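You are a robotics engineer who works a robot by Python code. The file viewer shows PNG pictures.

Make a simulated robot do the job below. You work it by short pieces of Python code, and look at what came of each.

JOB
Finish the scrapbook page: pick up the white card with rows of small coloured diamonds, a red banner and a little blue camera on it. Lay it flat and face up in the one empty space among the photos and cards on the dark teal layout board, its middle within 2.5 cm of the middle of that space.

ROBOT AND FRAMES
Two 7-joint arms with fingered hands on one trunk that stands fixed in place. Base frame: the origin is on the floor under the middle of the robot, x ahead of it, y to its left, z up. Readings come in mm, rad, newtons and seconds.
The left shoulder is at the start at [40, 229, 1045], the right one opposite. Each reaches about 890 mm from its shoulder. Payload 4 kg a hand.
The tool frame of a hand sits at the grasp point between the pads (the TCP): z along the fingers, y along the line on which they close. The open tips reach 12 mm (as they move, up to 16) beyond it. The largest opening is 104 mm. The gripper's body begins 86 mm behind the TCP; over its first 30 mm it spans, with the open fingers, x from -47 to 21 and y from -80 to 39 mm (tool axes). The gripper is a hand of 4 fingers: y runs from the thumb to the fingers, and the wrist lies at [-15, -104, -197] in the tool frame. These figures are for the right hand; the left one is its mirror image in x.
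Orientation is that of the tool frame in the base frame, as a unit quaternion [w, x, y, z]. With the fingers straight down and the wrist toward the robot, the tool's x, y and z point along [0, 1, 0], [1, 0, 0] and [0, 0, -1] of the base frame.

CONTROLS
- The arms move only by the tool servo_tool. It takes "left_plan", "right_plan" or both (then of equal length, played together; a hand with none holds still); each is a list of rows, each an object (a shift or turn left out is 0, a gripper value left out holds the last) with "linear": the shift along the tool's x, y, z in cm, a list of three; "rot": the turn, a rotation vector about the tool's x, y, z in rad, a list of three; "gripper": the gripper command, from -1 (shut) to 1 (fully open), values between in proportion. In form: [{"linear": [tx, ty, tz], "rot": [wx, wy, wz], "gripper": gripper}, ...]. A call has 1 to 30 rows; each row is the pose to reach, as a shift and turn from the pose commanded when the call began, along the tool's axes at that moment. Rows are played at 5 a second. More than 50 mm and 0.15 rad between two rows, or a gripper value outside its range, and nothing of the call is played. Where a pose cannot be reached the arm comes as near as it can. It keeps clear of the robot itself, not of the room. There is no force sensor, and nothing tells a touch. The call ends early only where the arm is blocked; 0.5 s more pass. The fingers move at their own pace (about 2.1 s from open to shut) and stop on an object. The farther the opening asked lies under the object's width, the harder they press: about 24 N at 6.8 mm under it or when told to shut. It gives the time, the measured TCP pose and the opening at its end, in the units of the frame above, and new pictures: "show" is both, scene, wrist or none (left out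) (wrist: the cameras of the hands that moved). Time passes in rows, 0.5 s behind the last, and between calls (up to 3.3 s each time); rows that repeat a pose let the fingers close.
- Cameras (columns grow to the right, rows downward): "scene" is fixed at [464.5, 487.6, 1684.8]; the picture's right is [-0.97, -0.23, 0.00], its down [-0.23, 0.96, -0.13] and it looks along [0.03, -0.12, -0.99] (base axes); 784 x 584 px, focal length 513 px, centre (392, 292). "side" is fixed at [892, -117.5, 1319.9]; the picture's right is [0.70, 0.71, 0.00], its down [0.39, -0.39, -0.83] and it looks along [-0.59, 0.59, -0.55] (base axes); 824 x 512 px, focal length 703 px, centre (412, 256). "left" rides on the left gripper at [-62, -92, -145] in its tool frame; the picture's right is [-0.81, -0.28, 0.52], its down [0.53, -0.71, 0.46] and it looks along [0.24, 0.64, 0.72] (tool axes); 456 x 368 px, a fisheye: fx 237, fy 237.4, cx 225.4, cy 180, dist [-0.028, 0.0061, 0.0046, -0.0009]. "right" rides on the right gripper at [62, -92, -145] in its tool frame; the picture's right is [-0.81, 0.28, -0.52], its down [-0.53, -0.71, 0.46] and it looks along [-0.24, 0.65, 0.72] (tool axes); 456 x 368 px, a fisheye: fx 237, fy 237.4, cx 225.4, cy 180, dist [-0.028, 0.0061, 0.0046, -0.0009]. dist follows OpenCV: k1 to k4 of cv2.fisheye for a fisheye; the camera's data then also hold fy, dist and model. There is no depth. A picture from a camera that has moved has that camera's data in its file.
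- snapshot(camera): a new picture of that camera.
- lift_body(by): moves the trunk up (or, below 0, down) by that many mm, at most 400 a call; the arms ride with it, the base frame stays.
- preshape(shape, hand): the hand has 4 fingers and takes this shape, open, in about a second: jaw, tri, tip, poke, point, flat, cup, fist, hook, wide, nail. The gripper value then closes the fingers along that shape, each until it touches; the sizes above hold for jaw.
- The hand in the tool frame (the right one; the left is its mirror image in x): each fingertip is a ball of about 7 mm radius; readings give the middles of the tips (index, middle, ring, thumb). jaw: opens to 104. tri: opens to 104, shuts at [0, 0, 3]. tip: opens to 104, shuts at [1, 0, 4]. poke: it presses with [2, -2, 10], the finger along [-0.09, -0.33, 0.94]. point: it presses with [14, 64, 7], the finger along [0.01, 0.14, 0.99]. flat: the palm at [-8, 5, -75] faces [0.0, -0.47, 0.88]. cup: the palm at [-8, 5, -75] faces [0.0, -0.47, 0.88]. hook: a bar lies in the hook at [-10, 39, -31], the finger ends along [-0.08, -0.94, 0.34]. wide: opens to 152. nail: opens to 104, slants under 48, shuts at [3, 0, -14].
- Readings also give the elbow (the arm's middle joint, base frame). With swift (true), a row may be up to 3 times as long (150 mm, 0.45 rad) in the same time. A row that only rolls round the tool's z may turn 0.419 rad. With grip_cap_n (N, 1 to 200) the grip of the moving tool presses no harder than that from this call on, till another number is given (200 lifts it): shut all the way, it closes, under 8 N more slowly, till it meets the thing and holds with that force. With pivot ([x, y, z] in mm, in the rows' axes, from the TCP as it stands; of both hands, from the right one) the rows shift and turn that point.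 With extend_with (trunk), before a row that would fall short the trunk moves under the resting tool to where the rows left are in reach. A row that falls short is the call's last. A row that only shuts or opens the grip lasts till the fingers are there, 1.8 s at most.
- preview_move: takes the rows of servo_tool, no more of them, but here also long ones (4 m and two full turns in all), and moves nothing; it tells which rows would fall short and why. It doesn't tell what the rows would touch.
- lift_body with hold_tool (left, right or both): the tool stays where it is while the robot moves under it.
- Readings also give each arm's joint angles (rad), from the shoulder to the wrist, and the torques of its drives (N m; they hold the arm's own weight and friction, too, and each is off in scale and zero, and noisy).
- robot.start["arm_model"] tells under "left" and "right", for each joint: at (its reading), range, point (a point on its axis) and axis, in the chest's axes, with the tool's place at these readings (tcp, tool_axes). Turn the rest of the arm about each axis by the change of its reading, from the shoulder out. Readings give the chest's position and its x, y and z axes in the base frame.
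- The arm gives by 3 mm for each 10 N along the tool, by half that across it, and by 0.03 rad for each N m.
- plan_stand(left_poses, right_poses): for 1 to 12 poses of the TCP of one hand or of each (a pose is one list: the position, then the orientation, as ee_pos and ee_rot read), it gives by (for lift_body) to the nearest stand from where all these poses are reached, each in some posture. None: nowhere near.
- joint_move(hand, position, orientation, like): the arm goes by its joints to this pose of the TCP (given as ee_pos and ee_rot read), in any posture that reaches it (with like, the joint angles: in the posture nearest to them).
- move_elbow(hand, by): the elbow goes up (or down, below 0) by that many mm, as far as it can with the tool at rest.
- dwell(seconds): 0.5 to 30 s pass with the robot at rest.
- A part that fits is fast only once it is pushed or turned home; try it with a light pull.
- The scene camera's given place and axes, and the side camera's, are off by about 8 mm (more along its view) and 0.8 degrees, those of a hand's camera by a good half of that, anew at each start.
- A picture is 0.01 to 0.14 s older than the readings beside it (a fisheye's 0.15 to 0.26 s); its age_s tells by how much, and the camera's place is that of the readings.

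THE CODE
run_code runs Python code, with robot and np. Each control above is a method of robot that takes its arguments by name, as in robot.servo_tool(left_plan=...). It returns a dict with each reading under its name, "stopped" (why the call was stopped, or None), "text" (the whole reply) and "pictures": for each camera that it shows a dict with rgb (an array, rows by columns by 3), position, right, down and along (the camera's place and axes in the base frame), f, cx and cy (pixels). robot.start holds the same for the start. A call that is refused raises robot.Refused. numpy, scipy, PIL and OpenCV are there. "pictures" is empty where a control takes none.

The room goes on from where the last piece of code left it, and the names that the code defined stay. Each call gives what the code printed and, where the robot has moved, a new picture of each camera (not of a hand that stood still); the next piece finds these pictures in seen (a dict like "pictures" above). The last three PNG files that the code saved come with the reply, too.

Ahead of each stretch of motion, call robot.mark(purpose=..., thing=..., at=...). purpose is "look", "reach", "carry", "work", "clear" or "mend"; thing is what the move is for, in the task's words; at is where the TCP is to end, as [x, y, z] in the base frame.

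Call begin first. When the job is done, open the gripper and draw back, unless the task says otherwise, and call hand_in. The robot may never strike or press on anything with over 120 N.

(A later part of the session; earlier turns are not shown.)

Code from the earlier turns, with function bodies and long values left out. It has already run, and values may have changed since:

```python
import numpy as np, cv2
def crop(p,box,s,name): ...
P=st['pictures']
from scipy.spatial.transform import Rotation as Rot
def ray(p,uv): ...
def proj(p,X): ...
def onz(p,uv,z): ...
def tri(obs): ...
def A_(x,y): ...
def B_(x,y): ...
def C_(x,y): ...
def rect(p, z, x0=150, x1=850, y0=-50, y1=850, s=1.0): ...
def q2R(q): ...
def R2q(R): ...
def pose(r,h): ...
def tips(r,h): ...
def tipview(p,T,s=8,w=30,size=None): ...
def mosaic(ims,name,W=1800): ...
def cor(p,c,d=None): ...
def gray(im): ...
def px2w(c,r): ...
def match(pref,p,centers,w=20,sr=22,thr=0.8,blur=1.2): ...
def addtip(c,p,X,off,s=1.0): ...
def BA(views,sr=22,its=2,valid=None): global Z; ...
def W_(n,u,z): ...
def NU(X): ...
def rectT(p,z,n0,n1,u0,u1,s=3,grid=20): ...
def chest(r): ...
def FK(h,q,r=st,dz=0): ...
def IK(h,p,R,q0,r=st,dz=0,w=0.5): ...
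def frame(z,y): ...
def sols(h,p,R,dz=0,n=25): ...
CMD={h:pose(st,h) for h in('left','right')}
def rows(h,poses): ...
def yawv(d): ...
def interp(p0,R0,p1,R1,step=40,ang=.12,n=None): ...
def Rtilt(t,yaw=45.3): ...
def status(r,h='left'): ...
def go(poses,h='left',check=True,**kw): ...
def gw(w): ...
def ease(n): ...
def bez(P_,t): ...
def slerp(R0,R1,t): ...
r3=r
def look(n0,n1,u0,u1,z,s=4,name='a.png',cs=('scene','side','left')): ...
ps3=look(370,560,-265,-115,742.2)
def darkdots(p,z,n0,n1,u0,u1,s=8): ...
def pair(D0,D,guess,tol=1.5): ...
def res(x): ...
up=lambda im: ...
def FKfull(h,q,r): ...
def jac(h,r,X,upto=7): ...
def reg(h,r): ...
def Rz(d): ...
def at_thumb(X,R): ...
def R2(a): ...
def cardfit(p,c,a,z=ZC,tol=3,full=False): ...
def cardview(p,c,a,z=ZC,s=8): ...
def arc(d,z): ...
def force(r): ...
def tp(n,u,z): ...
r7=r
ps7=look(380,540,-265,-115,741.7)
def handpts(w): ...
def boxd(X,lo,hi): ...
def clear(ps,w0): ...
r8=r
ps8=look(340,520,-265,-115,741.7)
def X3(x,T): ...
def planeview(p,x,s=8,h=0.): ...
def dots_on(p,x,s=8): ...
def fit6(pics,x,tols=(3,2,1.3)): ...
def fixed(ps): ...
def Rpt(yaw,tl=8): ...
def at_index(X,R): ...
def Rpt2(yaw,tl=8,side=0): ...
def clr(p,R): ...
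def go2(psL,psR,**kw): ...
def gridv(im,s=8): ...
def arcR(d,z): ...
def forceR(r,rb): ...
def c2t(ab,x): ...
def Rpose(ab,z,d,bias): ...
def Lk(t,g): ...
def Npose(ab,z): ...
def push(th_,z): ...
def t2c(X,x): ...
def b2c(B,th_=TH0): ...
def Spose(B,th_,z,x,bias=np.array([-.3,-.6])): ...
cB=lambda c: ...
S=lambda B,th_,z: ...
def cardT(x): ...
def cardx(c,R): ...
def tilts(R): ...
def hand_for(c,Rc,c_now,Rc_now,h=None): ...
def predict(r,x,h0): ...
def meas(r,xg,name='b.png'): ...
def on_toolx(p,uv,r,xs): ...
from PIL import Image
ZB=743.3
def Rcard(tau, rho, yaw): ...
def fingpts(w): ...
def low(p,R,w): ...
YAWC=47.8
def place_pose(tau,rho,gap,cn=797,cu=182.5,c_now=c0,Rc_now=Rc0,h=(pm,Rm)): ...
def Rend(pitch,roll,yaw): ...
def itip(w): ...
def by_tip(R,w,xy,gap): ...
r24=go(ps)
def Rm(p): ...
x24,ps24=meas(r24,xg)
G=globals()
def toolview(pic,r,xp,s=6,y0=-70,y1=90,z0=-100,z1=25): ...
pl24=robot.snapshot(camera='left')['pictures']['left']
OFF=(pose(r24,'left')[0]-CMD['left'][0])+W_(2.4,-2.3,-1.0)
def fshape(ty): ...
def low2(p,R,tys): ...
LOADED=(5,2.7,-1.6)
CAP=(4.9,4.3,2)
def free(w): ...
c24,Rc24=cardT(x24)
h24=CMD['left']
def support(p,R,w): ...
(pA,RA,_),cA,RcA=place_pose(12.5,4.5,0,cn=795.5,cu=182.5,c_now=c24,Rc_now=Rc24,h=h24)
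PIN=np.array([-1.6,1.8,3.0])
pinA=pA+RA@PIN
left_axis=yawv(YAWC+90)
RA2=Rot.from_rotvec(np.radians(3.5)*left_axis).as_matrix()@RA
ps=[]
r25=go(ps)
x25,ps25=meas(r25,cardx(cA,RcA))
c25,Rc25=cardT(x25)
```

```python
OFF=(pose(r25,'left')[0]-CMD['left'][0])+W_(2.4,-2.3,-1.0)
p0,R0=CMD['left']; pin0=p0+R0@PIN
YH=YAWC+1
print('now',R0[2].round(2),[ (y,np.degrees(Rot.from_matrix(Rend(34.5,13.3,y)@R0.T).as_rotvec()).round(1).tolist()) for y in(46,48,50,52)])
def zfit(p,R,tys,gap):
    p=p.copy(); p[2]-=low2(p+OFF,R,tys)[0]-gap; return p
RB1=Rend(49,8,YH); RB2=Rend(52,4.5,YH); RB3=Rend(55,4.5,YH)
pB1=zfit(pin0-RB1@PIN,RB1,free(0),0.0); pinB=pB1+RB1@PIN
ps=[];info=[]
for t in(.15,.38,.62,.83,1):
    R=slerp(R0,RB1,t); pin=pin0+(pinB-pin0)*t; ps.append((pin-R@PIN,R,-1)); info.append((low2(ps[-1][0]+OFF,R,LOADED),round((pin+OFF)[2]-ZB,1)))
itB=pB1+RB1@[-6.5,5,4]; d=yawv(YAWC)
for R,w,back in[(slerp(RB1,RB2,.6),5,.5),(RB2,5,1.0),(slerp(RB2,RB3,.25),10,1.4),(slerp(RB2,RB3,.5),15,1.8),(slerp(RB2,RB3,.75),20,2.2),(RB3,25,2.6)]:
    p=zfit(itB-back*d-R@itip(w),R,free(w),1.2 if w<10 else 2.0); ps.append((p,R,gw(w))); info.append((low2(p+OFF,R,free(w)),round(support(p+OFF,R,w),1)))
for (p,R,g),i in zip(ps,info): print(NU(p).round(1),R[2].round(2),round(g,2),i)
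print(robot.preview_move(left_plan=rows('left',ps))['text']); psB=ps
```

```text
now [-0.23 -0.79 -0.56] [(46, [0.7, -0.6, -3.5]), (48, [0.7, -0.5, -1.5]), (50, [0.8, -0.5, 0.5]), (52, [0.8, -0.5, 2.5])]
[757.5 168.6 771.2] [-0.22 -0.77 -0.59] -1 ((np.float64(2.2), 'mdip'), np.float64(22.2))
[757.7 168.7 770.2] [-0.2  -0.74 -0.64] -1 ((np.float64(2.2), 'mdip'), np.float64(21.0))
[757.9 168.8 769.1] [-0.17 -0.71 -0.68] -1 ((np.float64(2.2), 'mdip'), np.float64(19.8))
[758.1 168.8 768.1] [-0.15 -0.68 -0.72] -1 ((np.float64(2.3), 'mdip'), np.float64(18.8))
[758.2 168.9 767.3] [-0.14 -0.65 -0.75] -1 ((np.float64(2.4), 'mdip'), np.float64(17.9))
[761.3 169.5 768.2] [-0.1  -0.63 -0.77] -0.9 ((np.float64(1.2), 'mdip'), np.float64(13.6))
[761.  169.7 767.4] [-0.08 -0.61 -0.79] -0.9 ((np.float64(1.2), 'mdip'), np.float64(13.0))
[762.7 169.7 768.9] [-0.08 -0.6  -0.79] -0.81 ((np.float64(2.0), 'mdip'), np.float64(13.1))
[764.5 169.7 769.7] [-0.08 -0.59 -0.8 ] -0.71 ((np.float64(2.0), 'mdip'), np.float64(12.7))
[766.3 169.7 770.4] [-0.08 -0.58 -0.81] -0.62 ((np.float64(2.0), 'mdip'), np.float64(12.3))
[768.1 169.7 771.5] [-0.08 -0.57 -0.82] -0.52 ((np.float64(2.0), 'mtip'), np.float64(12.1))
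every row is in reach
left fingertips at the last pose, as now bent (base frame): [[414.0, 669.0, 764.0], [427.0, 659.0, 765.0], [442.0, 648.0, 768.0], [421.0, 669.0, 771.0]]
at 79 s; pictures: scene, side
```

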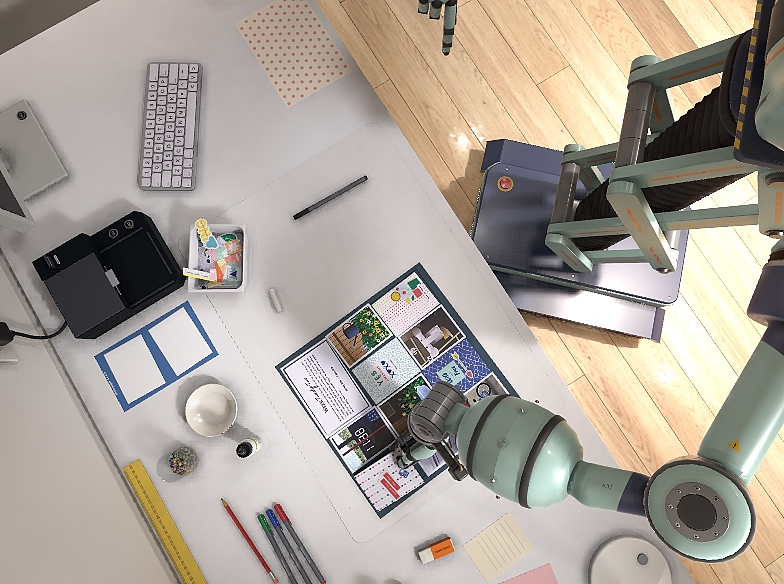

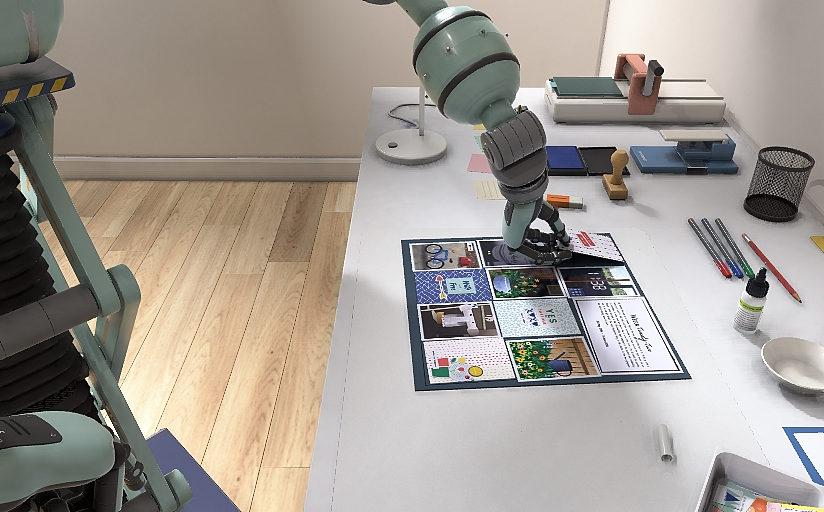

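```python
robot.mark(purpose='carry',thing='white card with diamonds, red banner and blue camera',at=psB[-1][0].round(0).tolist())
r26=go(psB,check=False)
print(force(r26))
Image.fromarray(robot.snapshot(camera='side')['pictures']['side']['rgb'][180:290,480:660]).resize((1440,880),Image.LANCZOS).save('c.png')
pl=robot.snapshot(camera='left')['pictures']['left']
Image.fromarray(pl['rgb'][110:310,140:340]).resize((1000,1000),Image.LANCZOS).save('a.png')
xg=x25.copy(); xg[2]=754; xg[3:]=np.radians([-.3,12,3.3])
x26,ps26=meas(r26,xg)
c26,Rc26=cardT(x26); print('corners',[NU(c26+Rc26@[a,b,0]).round(1).tolist() for a,b in[(51,38),(51,-38),(-51,38),(-51,-38)]]); print(t2c(tips(r26,'left')+W_(2.4,-2.3,-1.0),x26).round(1))
```

```text
t 81.4 stopped None | tcp nu [769.5 168.1 768.6] meas-cmd [ 1.43 -1.63 -2.92] rot [-0.0083  0.0029 -0.0078] w 22.4
 q [0.888, 1.312, -1.311, 1.192, 1.534, -1.204, -2.424] elbow [135.4, 555.3, 1126.9] chest [15.7, 0.2, 1194.1]
 tau [10.07, 12.39, 8.38, -1.64, -0.14, -0.29, 0.15]
 tips tool [[-5.8, 18.8, 3.3], [10.7, 19.5, 4.1], [27.2, 19.9, 0.1], [-0.7, -19.6, 2.8]]
 tips nu [[755.6, 174.1, 755.7], [756.3, 157.8, 753.4], [754.6, 141.0, 755.2], [787.2, 169.1, 777.4]]
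[ 0.9 -0.6  0.3]
card [796.3 181.4 753.2] rotvec deg (about n,u,z) [-1.8 11.1 -2.2] [5, 10] 0.22
far-up -11.0  left-up -2.0  yaw 42.9
corners [[847.7, 217.2, 742.1], [844.9, 141.3, 744.8], [747.6, 221.4, 761.7], [744.9, 145.5, 764.3]]
[[-37.5 -10.9  -6.2]
 [-35.6 -27.2  -8.8]
 [-36.9 -44.1  -7.8]
 [-10.4 -15.6  21.1]]
at 81 s; pictures: scene, left, side, c.png, a.png, b.png
```

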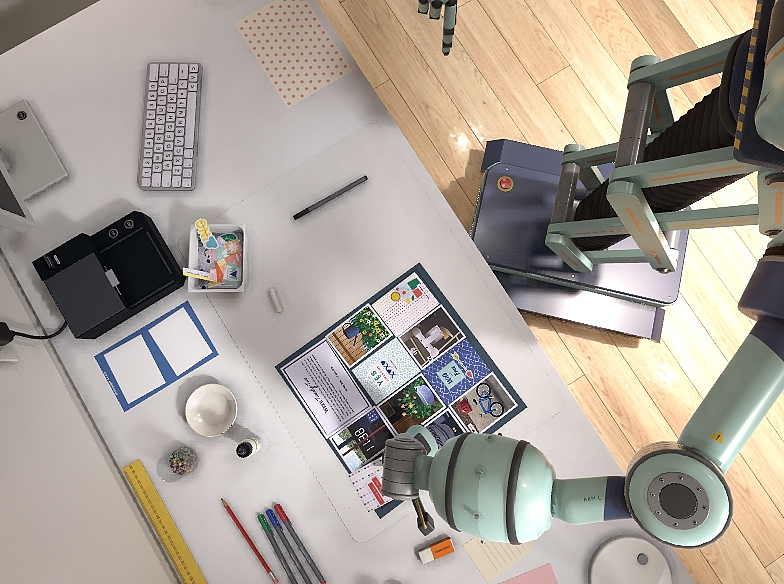

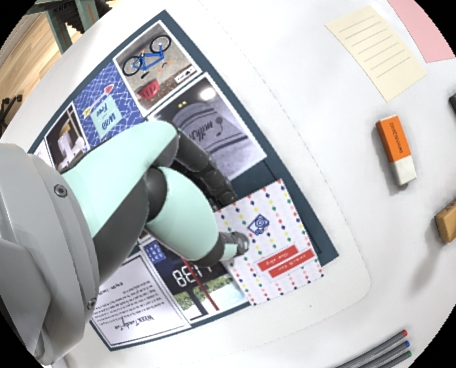

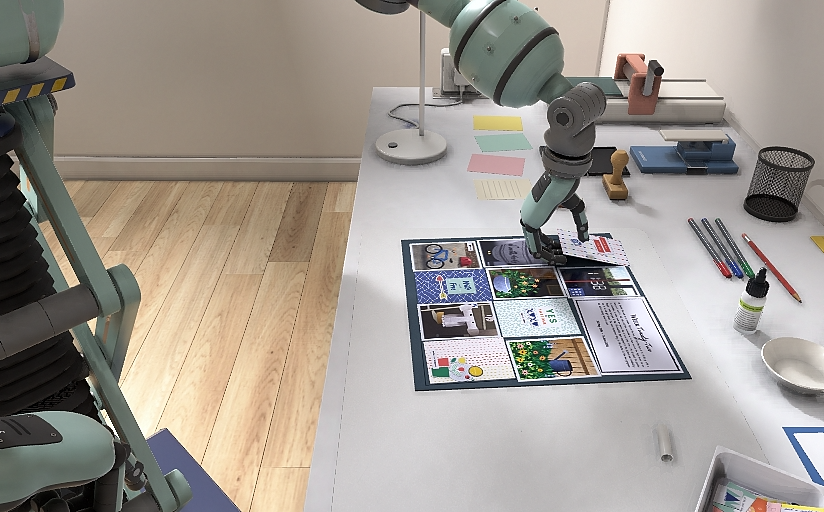

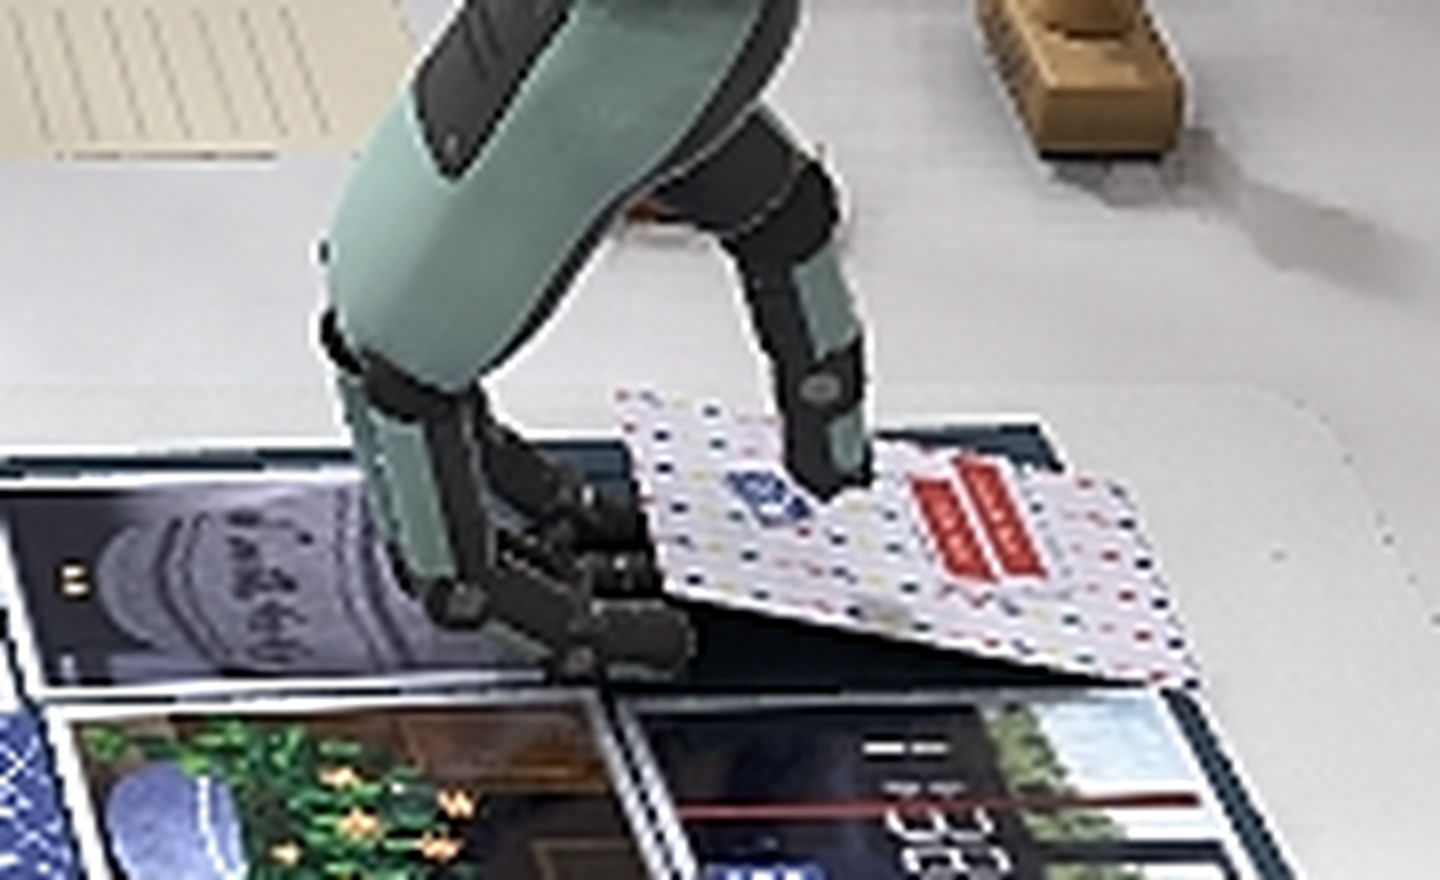

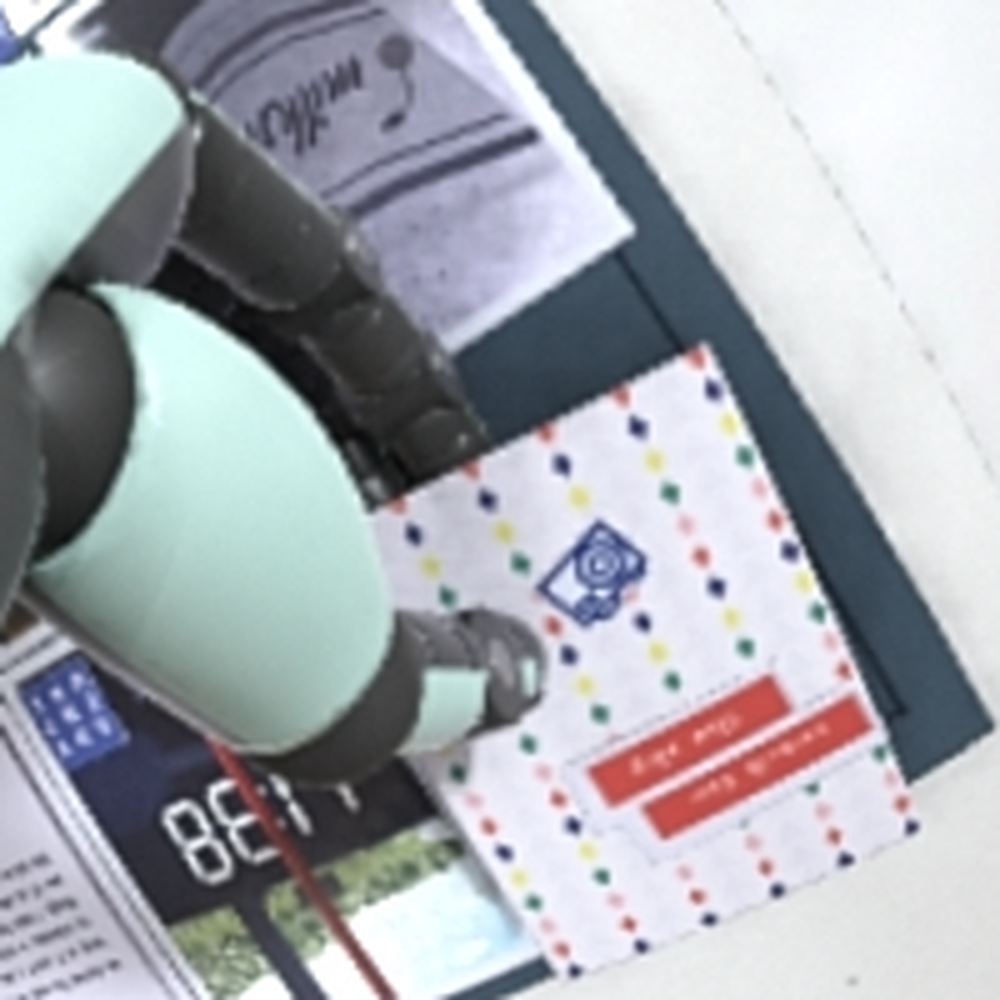

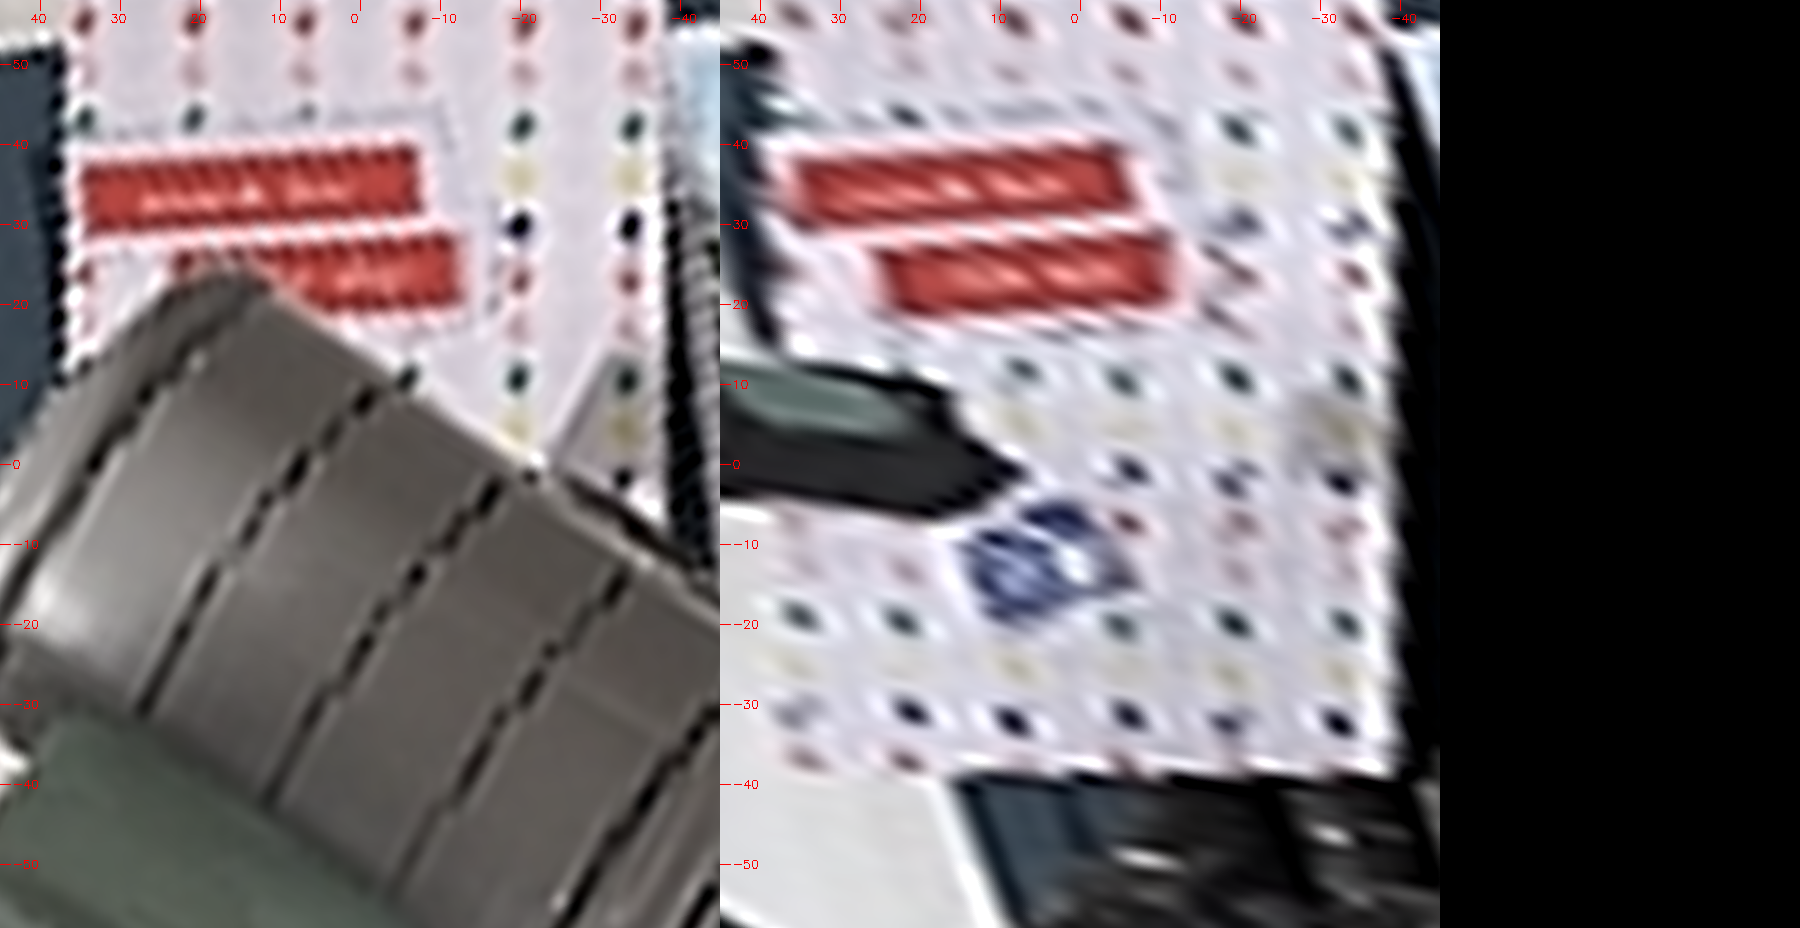

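```python
xg=x26.copy(); xg[:3]=NU(c26+Rc26[:,0]*12.3)
ps26['left']=robot.snapshot(camera='left')['pictures']['left']
x26=fit6(fixed(ps26),xg,tols=(3,2,1.3)); print(tilts(cardT(x26)[1]))
x26b=fit6(fixed(ps26)+[cor(ps26['left'],'left')],x26,tols=(5,4,3,2)); 
x26l=fit6([cor(ps26['left'],'left')],x26b,tols=(4,3,2,1.3)); print(tilts(cardT(x26l)[1]))
c26,Rc26=cardT(x26); print('corners',[NU(c26+Rc26@[a,b,0]).round(1).tolist() for a,b in[(51,38),(51,-38),(-51,38),(-51,-38)]]); print(t2c(tips(r26,'left')+W_(2.4,-2.3,-1.0),x26).round(1)); print(t2c(tips(r26,'left'),x26l).round(1))
print([k for k in G if k.startswith('x') and k[1:].isdigit()])
mosaic([gridv(planeview(cor(ps26['left'],'left'),x26l,h=.4)),gridv(planeview(cor(ps26['side'],'side'),x26,h=.4))],'b.png')
mosaic([rectT(cor(P[c],c),742.5,460,620,-260,-130,5) for c in('scene','side')],'a.png')
```

```text
card [808.3 180.2 751.3] rotvec deg (about n,u,z) [-1.7 10.7 -2.2] [14, 23] 0.2
far-up -10.7  left-up -1.9  yaw 42.9
card [805.9 178.8 751.9] rotvec deg (about n,u,z) [-2.3 11.6 -1.5] [3, 13, 24] 0.41
card [805.6 178.8 751.3] rotvec deg (about n,u,z) [-0.4 11.8 -1.7] [25] 0.08
far-up -11.8  left-up -0.6  yaw 43.5
corners [[859.7, 216.1, 740.6], [857.0, 140.2, 743.1], [759.5, 220.3, 759.5], [756.9, 144.4, 762.1]]
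[[-49.7 -10.3  -6.3]
 [-47.9 -26.5  -8.9]
 [-49.2 -43.4  -7.9]
 [-22.4 -15.   20.8]]
[[-49.8  -6.1  -6. ]
 [-48.1 -22.4  -8.1]
 [-49.6 -39.3  -6.8]
 [-23.1 -10.5  21.8]]
['x0', 'x8', 'x9', 'x10', 'x12', 'x13', 'x14', 'x15', 'x16', 'x17', 'x18', 'x19', 'x20', 'x21', 'x22', 'x23', 'x24', 'x25', 'x26']
at 81 s; pictures: b.png, a.png
```

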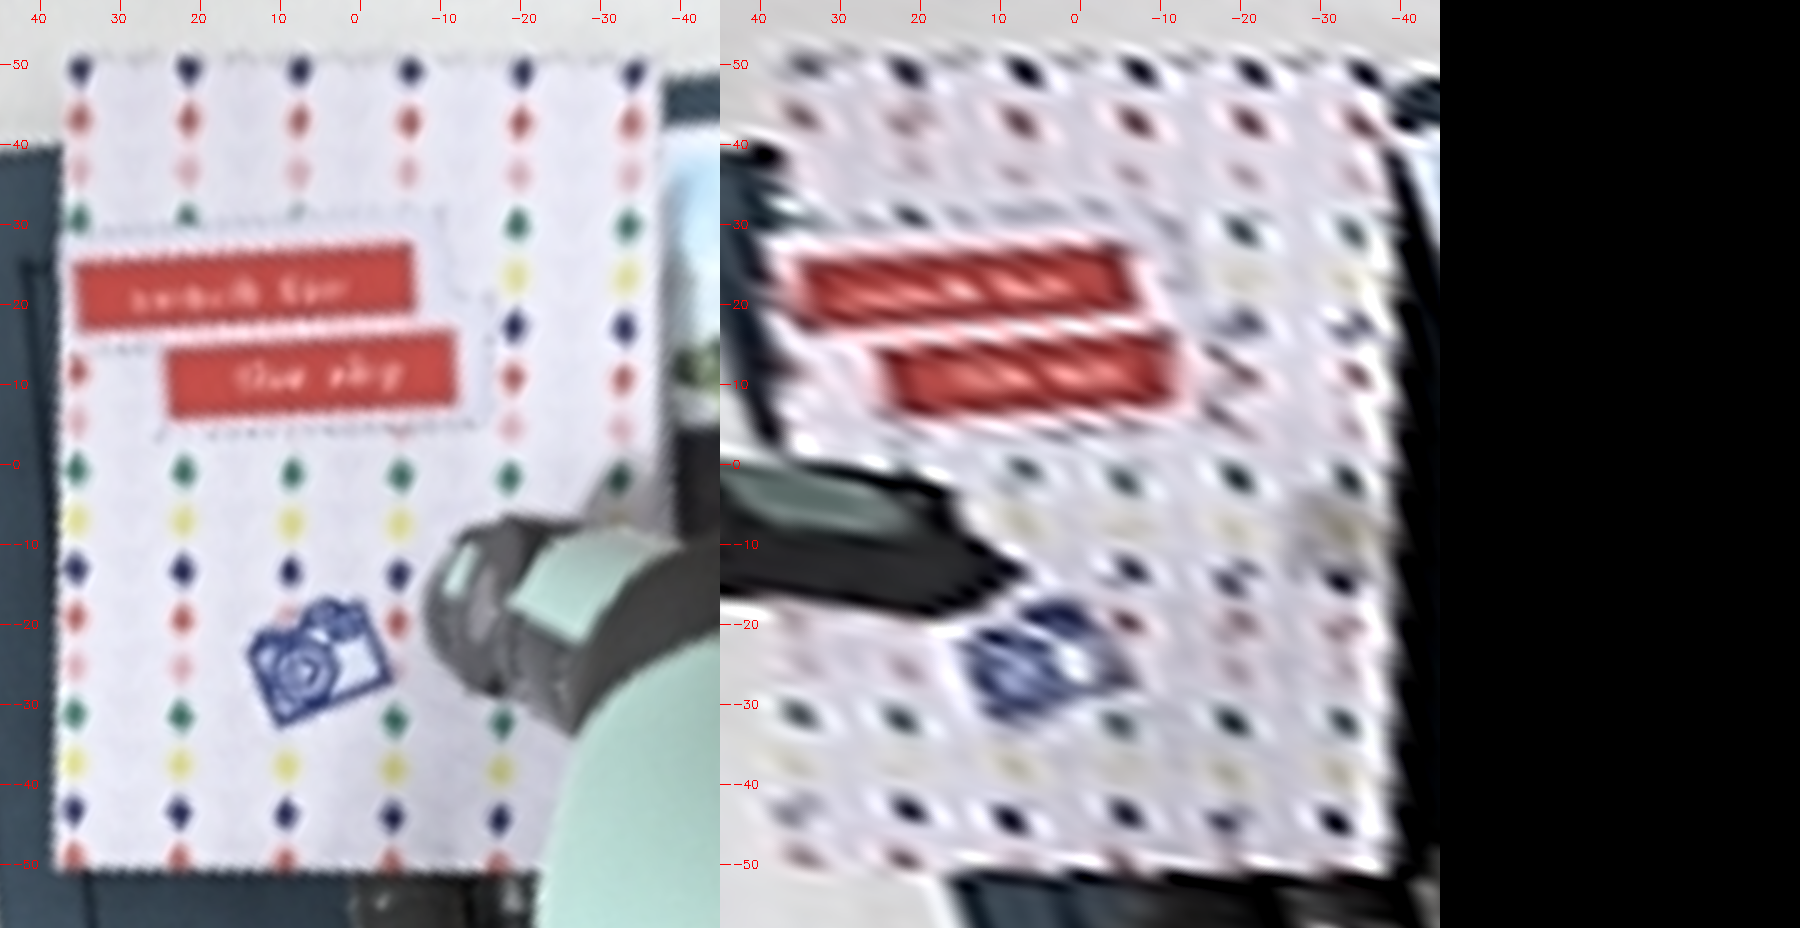

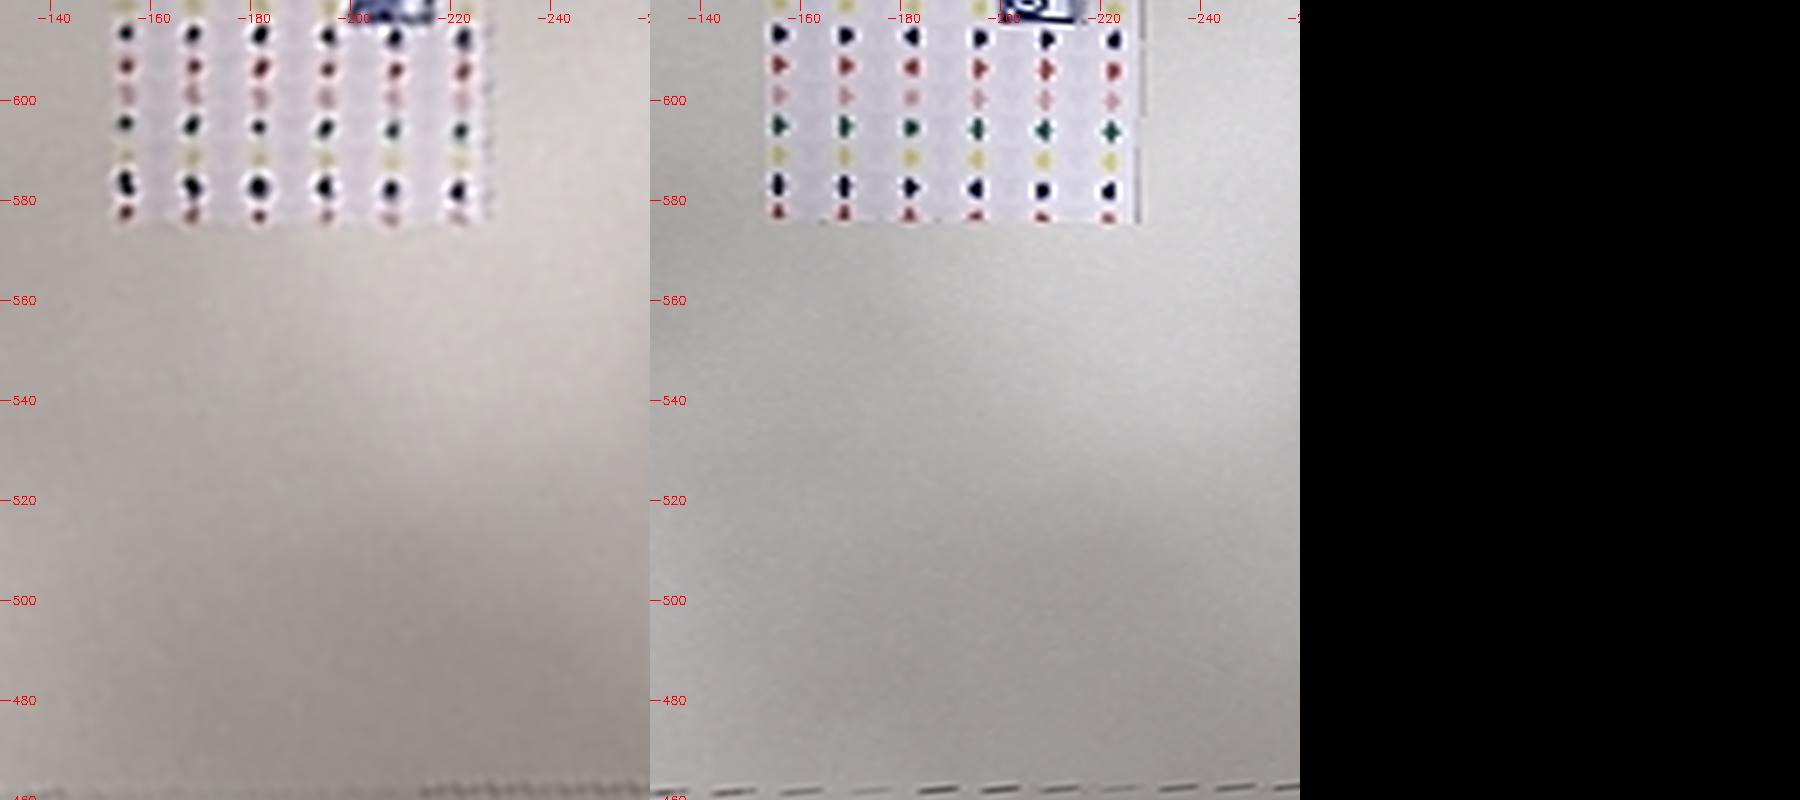

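```python
xs=fit6(fixed(P),np.r_[626.5,-190,742.5,0,0,np.radians(-.7)],tols=(3,2,1.3))
mosaic([gridv(planeview(cor(P['side'],'side'),xs,h=.4)),gridv(planeview(cor(ps26['left'],'left'),x26l,h=.4))],'b.png')
p,R=pose(r26,'left'); print(low2(p+W_(0,0,-1),R,(18.8,19.5,19.9)),low2(p,R,(18.8,19.5,19.9)))
mosaic([toolview(cor(ps26['side'],'side'),r26,35),toolview(cor(ps26['left'],'left'),r26,-13)],'a.png')
mosaic([rectT(cor(ps26[c],c),743.3,720,880,110,250,4) for c in('scene','side','left')],'c.png')
```

```text
card [ 626.2 -190.7  742.2] rotvec deg (about n,u,z) [-0.5 -0.1  0. ] [33, 33] 0.07
(np.float64(1.1), 'mtip') (np.float64(2.1), 'mtip')
at 81 s; pictures: b.png, a.png, c.png
```

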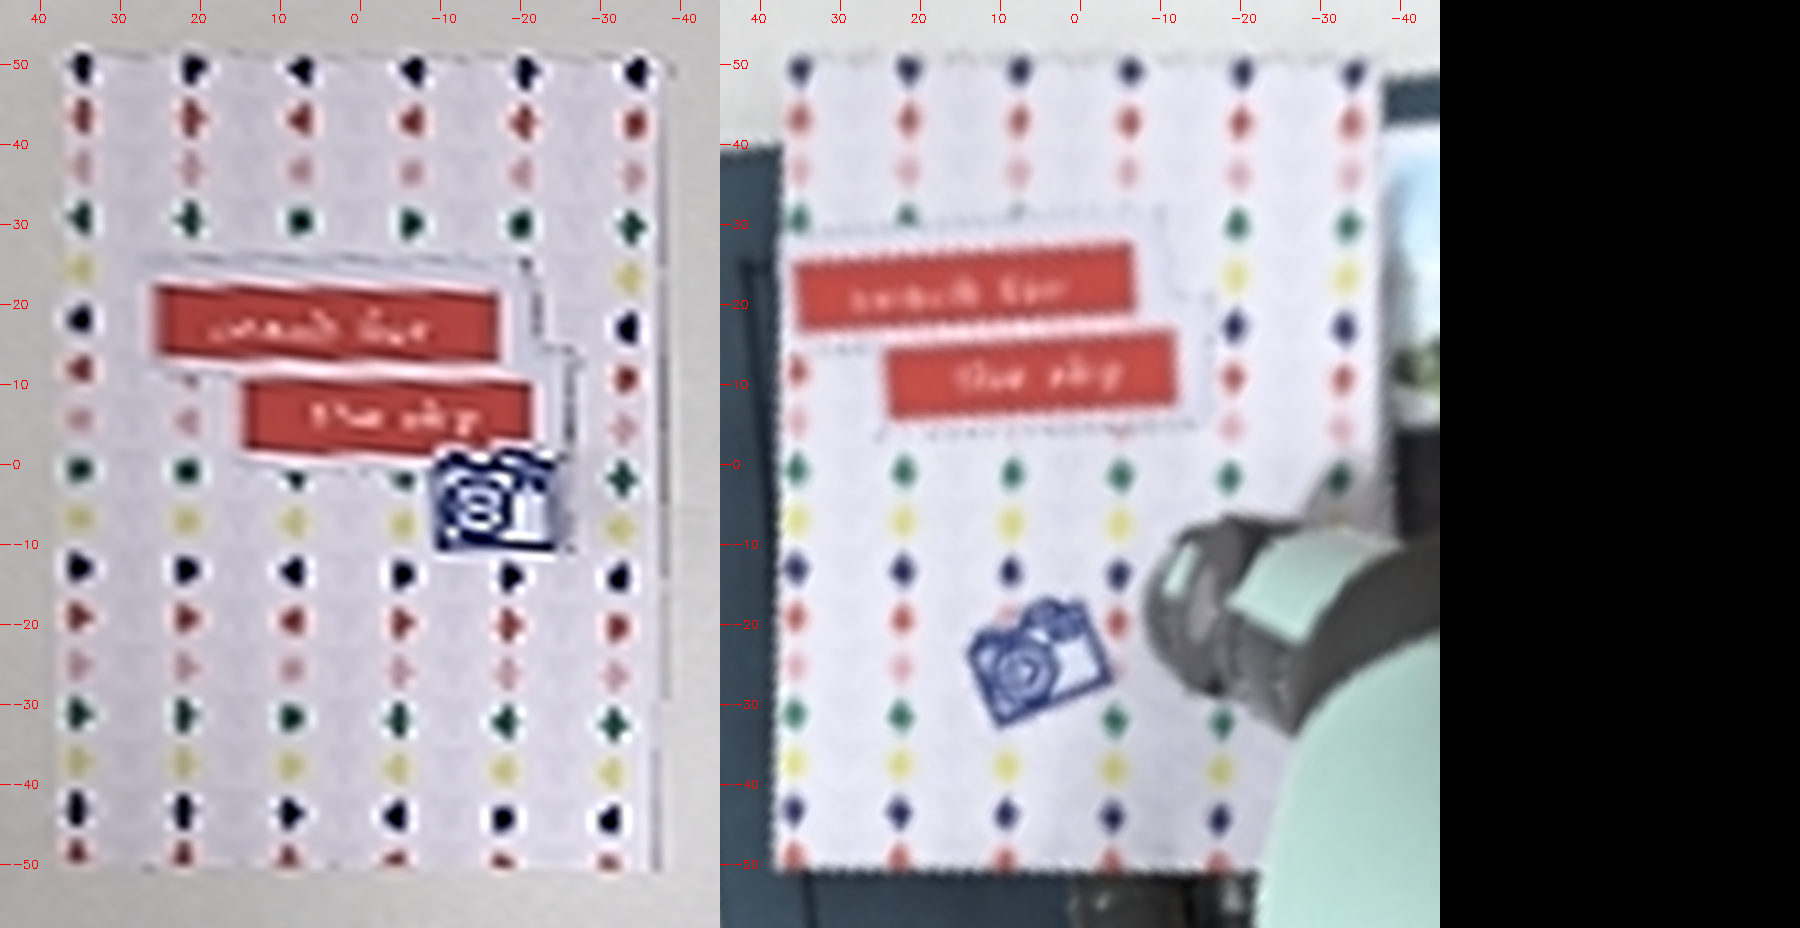

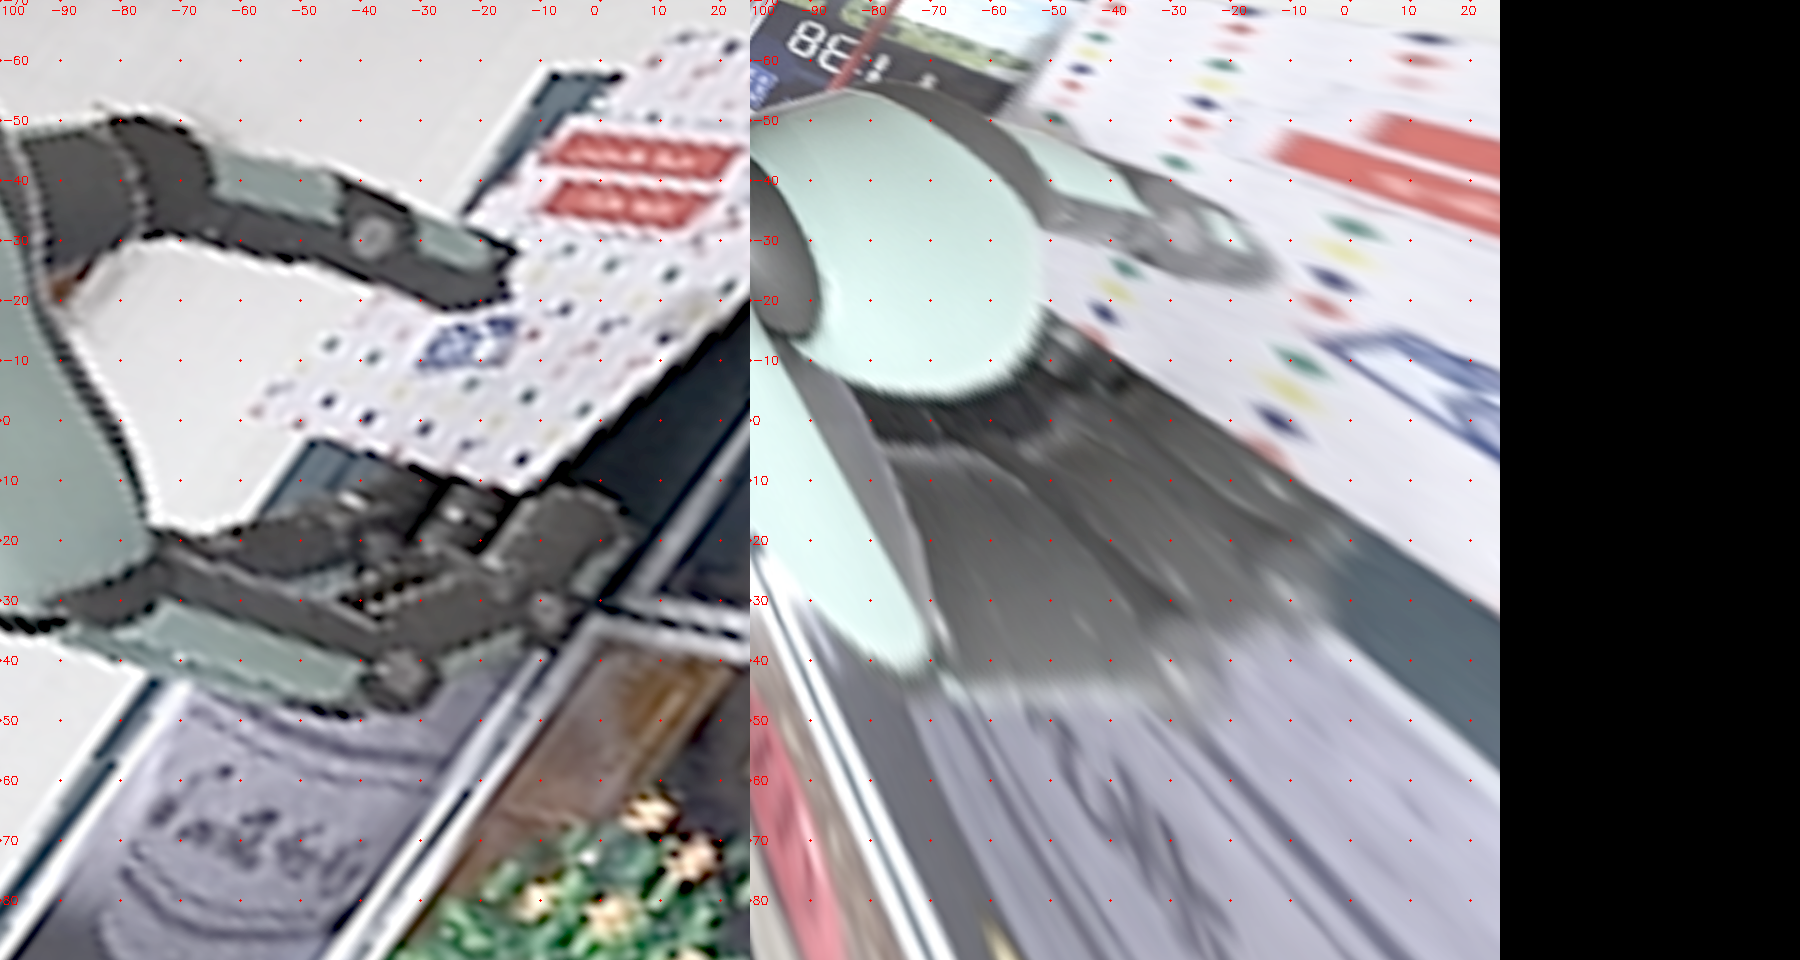

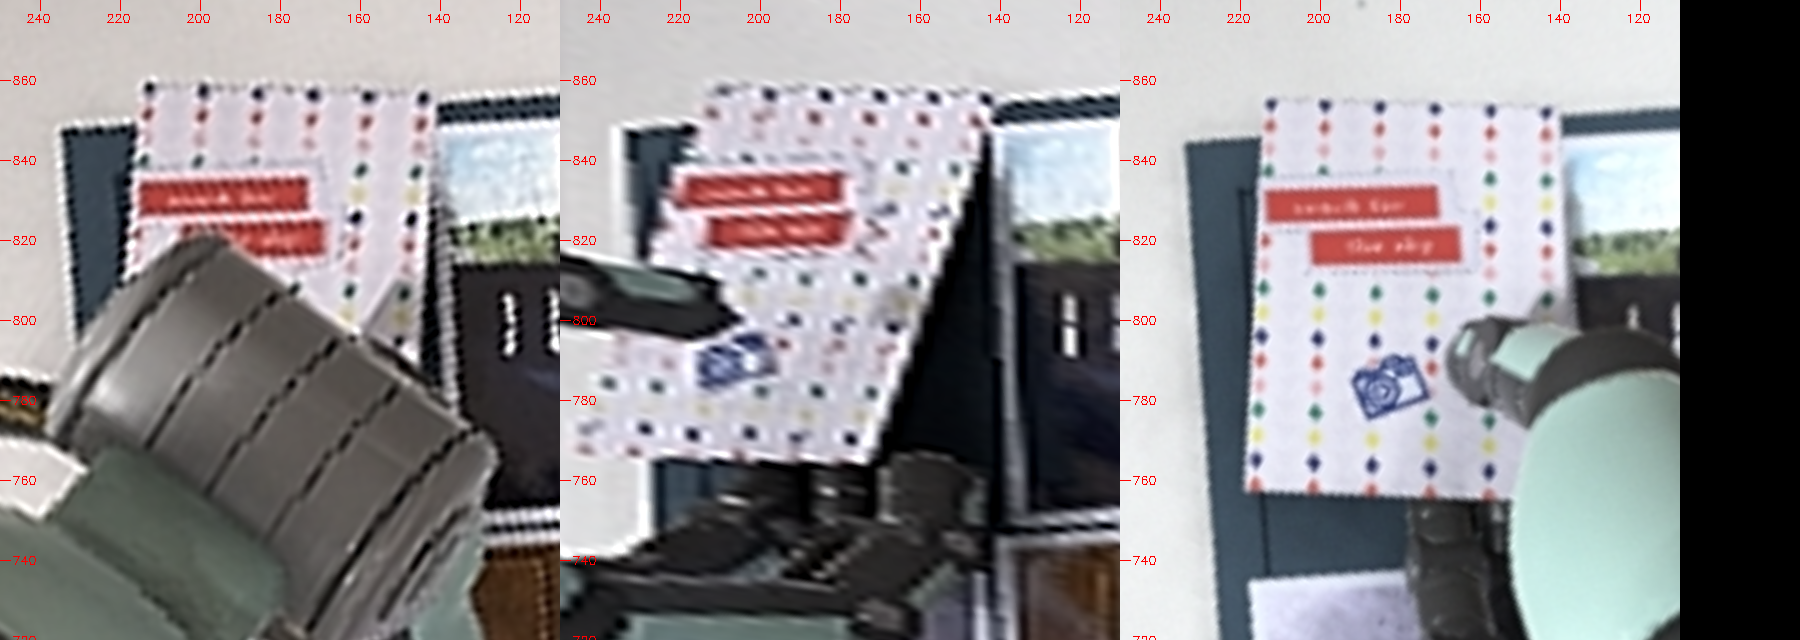

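```python
p0,R0=CMD['left']
ps=[(p0+W_(-13*t,2.5*t,1.5*min(1,2.5*t)),R0) for t in(.06,.2,.38,.58,.77,.92,1)]
robot.mark(purpose='carry',thing='white card with diamonds, red banner and blue camera',at=ps[-1][0].round(0).tolist())
r27=go(ps)
print(force(r27))
ps27={c:robot.snapshot(camera=c)['pictures'][c] for c in('scene','side','left')}
mosaic([rectT(cor(ps27[c],c),743.3,720,880,110,250,4) for c in('scene','side','left')],'c.png')
Image.fromarray(ps27['side']['rgb'][180:290,480:660]).resize((1440,880),Image.LANCZOS).save('a.png')
```

```text
t 83.1 stopped None | tcp nu [757.3 172.9 769.9] meas-cmd [ 2.22  0.67 -3.12] rot [-0.0044  0.0021 -0.0034] w 22.6
 q [0.873, 1.353, -1.312, 1.265, 1.532, -1.189, -2.388] elbow [124.2, 559.1, 1135.8] chest [15.5, 0.1, 1194.1]
 tau [9.82, 12.35, 8.05, -1.38, 0.01, -0.23, 0.1]
 tips tool [[-5.8, 18.8, 3.3], [10.7, 19.5, 4.1], [27.2, 19.9, 0.1], [-0.2, -19.5, 3.2]]
 tips nu [[743.4, 178.9, 757.0], [744.2, 162.6, 754.6], [742.5, 145.8, 756.4], [775.2, 173.5, 778.4]]
[ 1.1 -0.1  0.5]
at 83 s; pictures: scene, left, side, c.png, a.png
```

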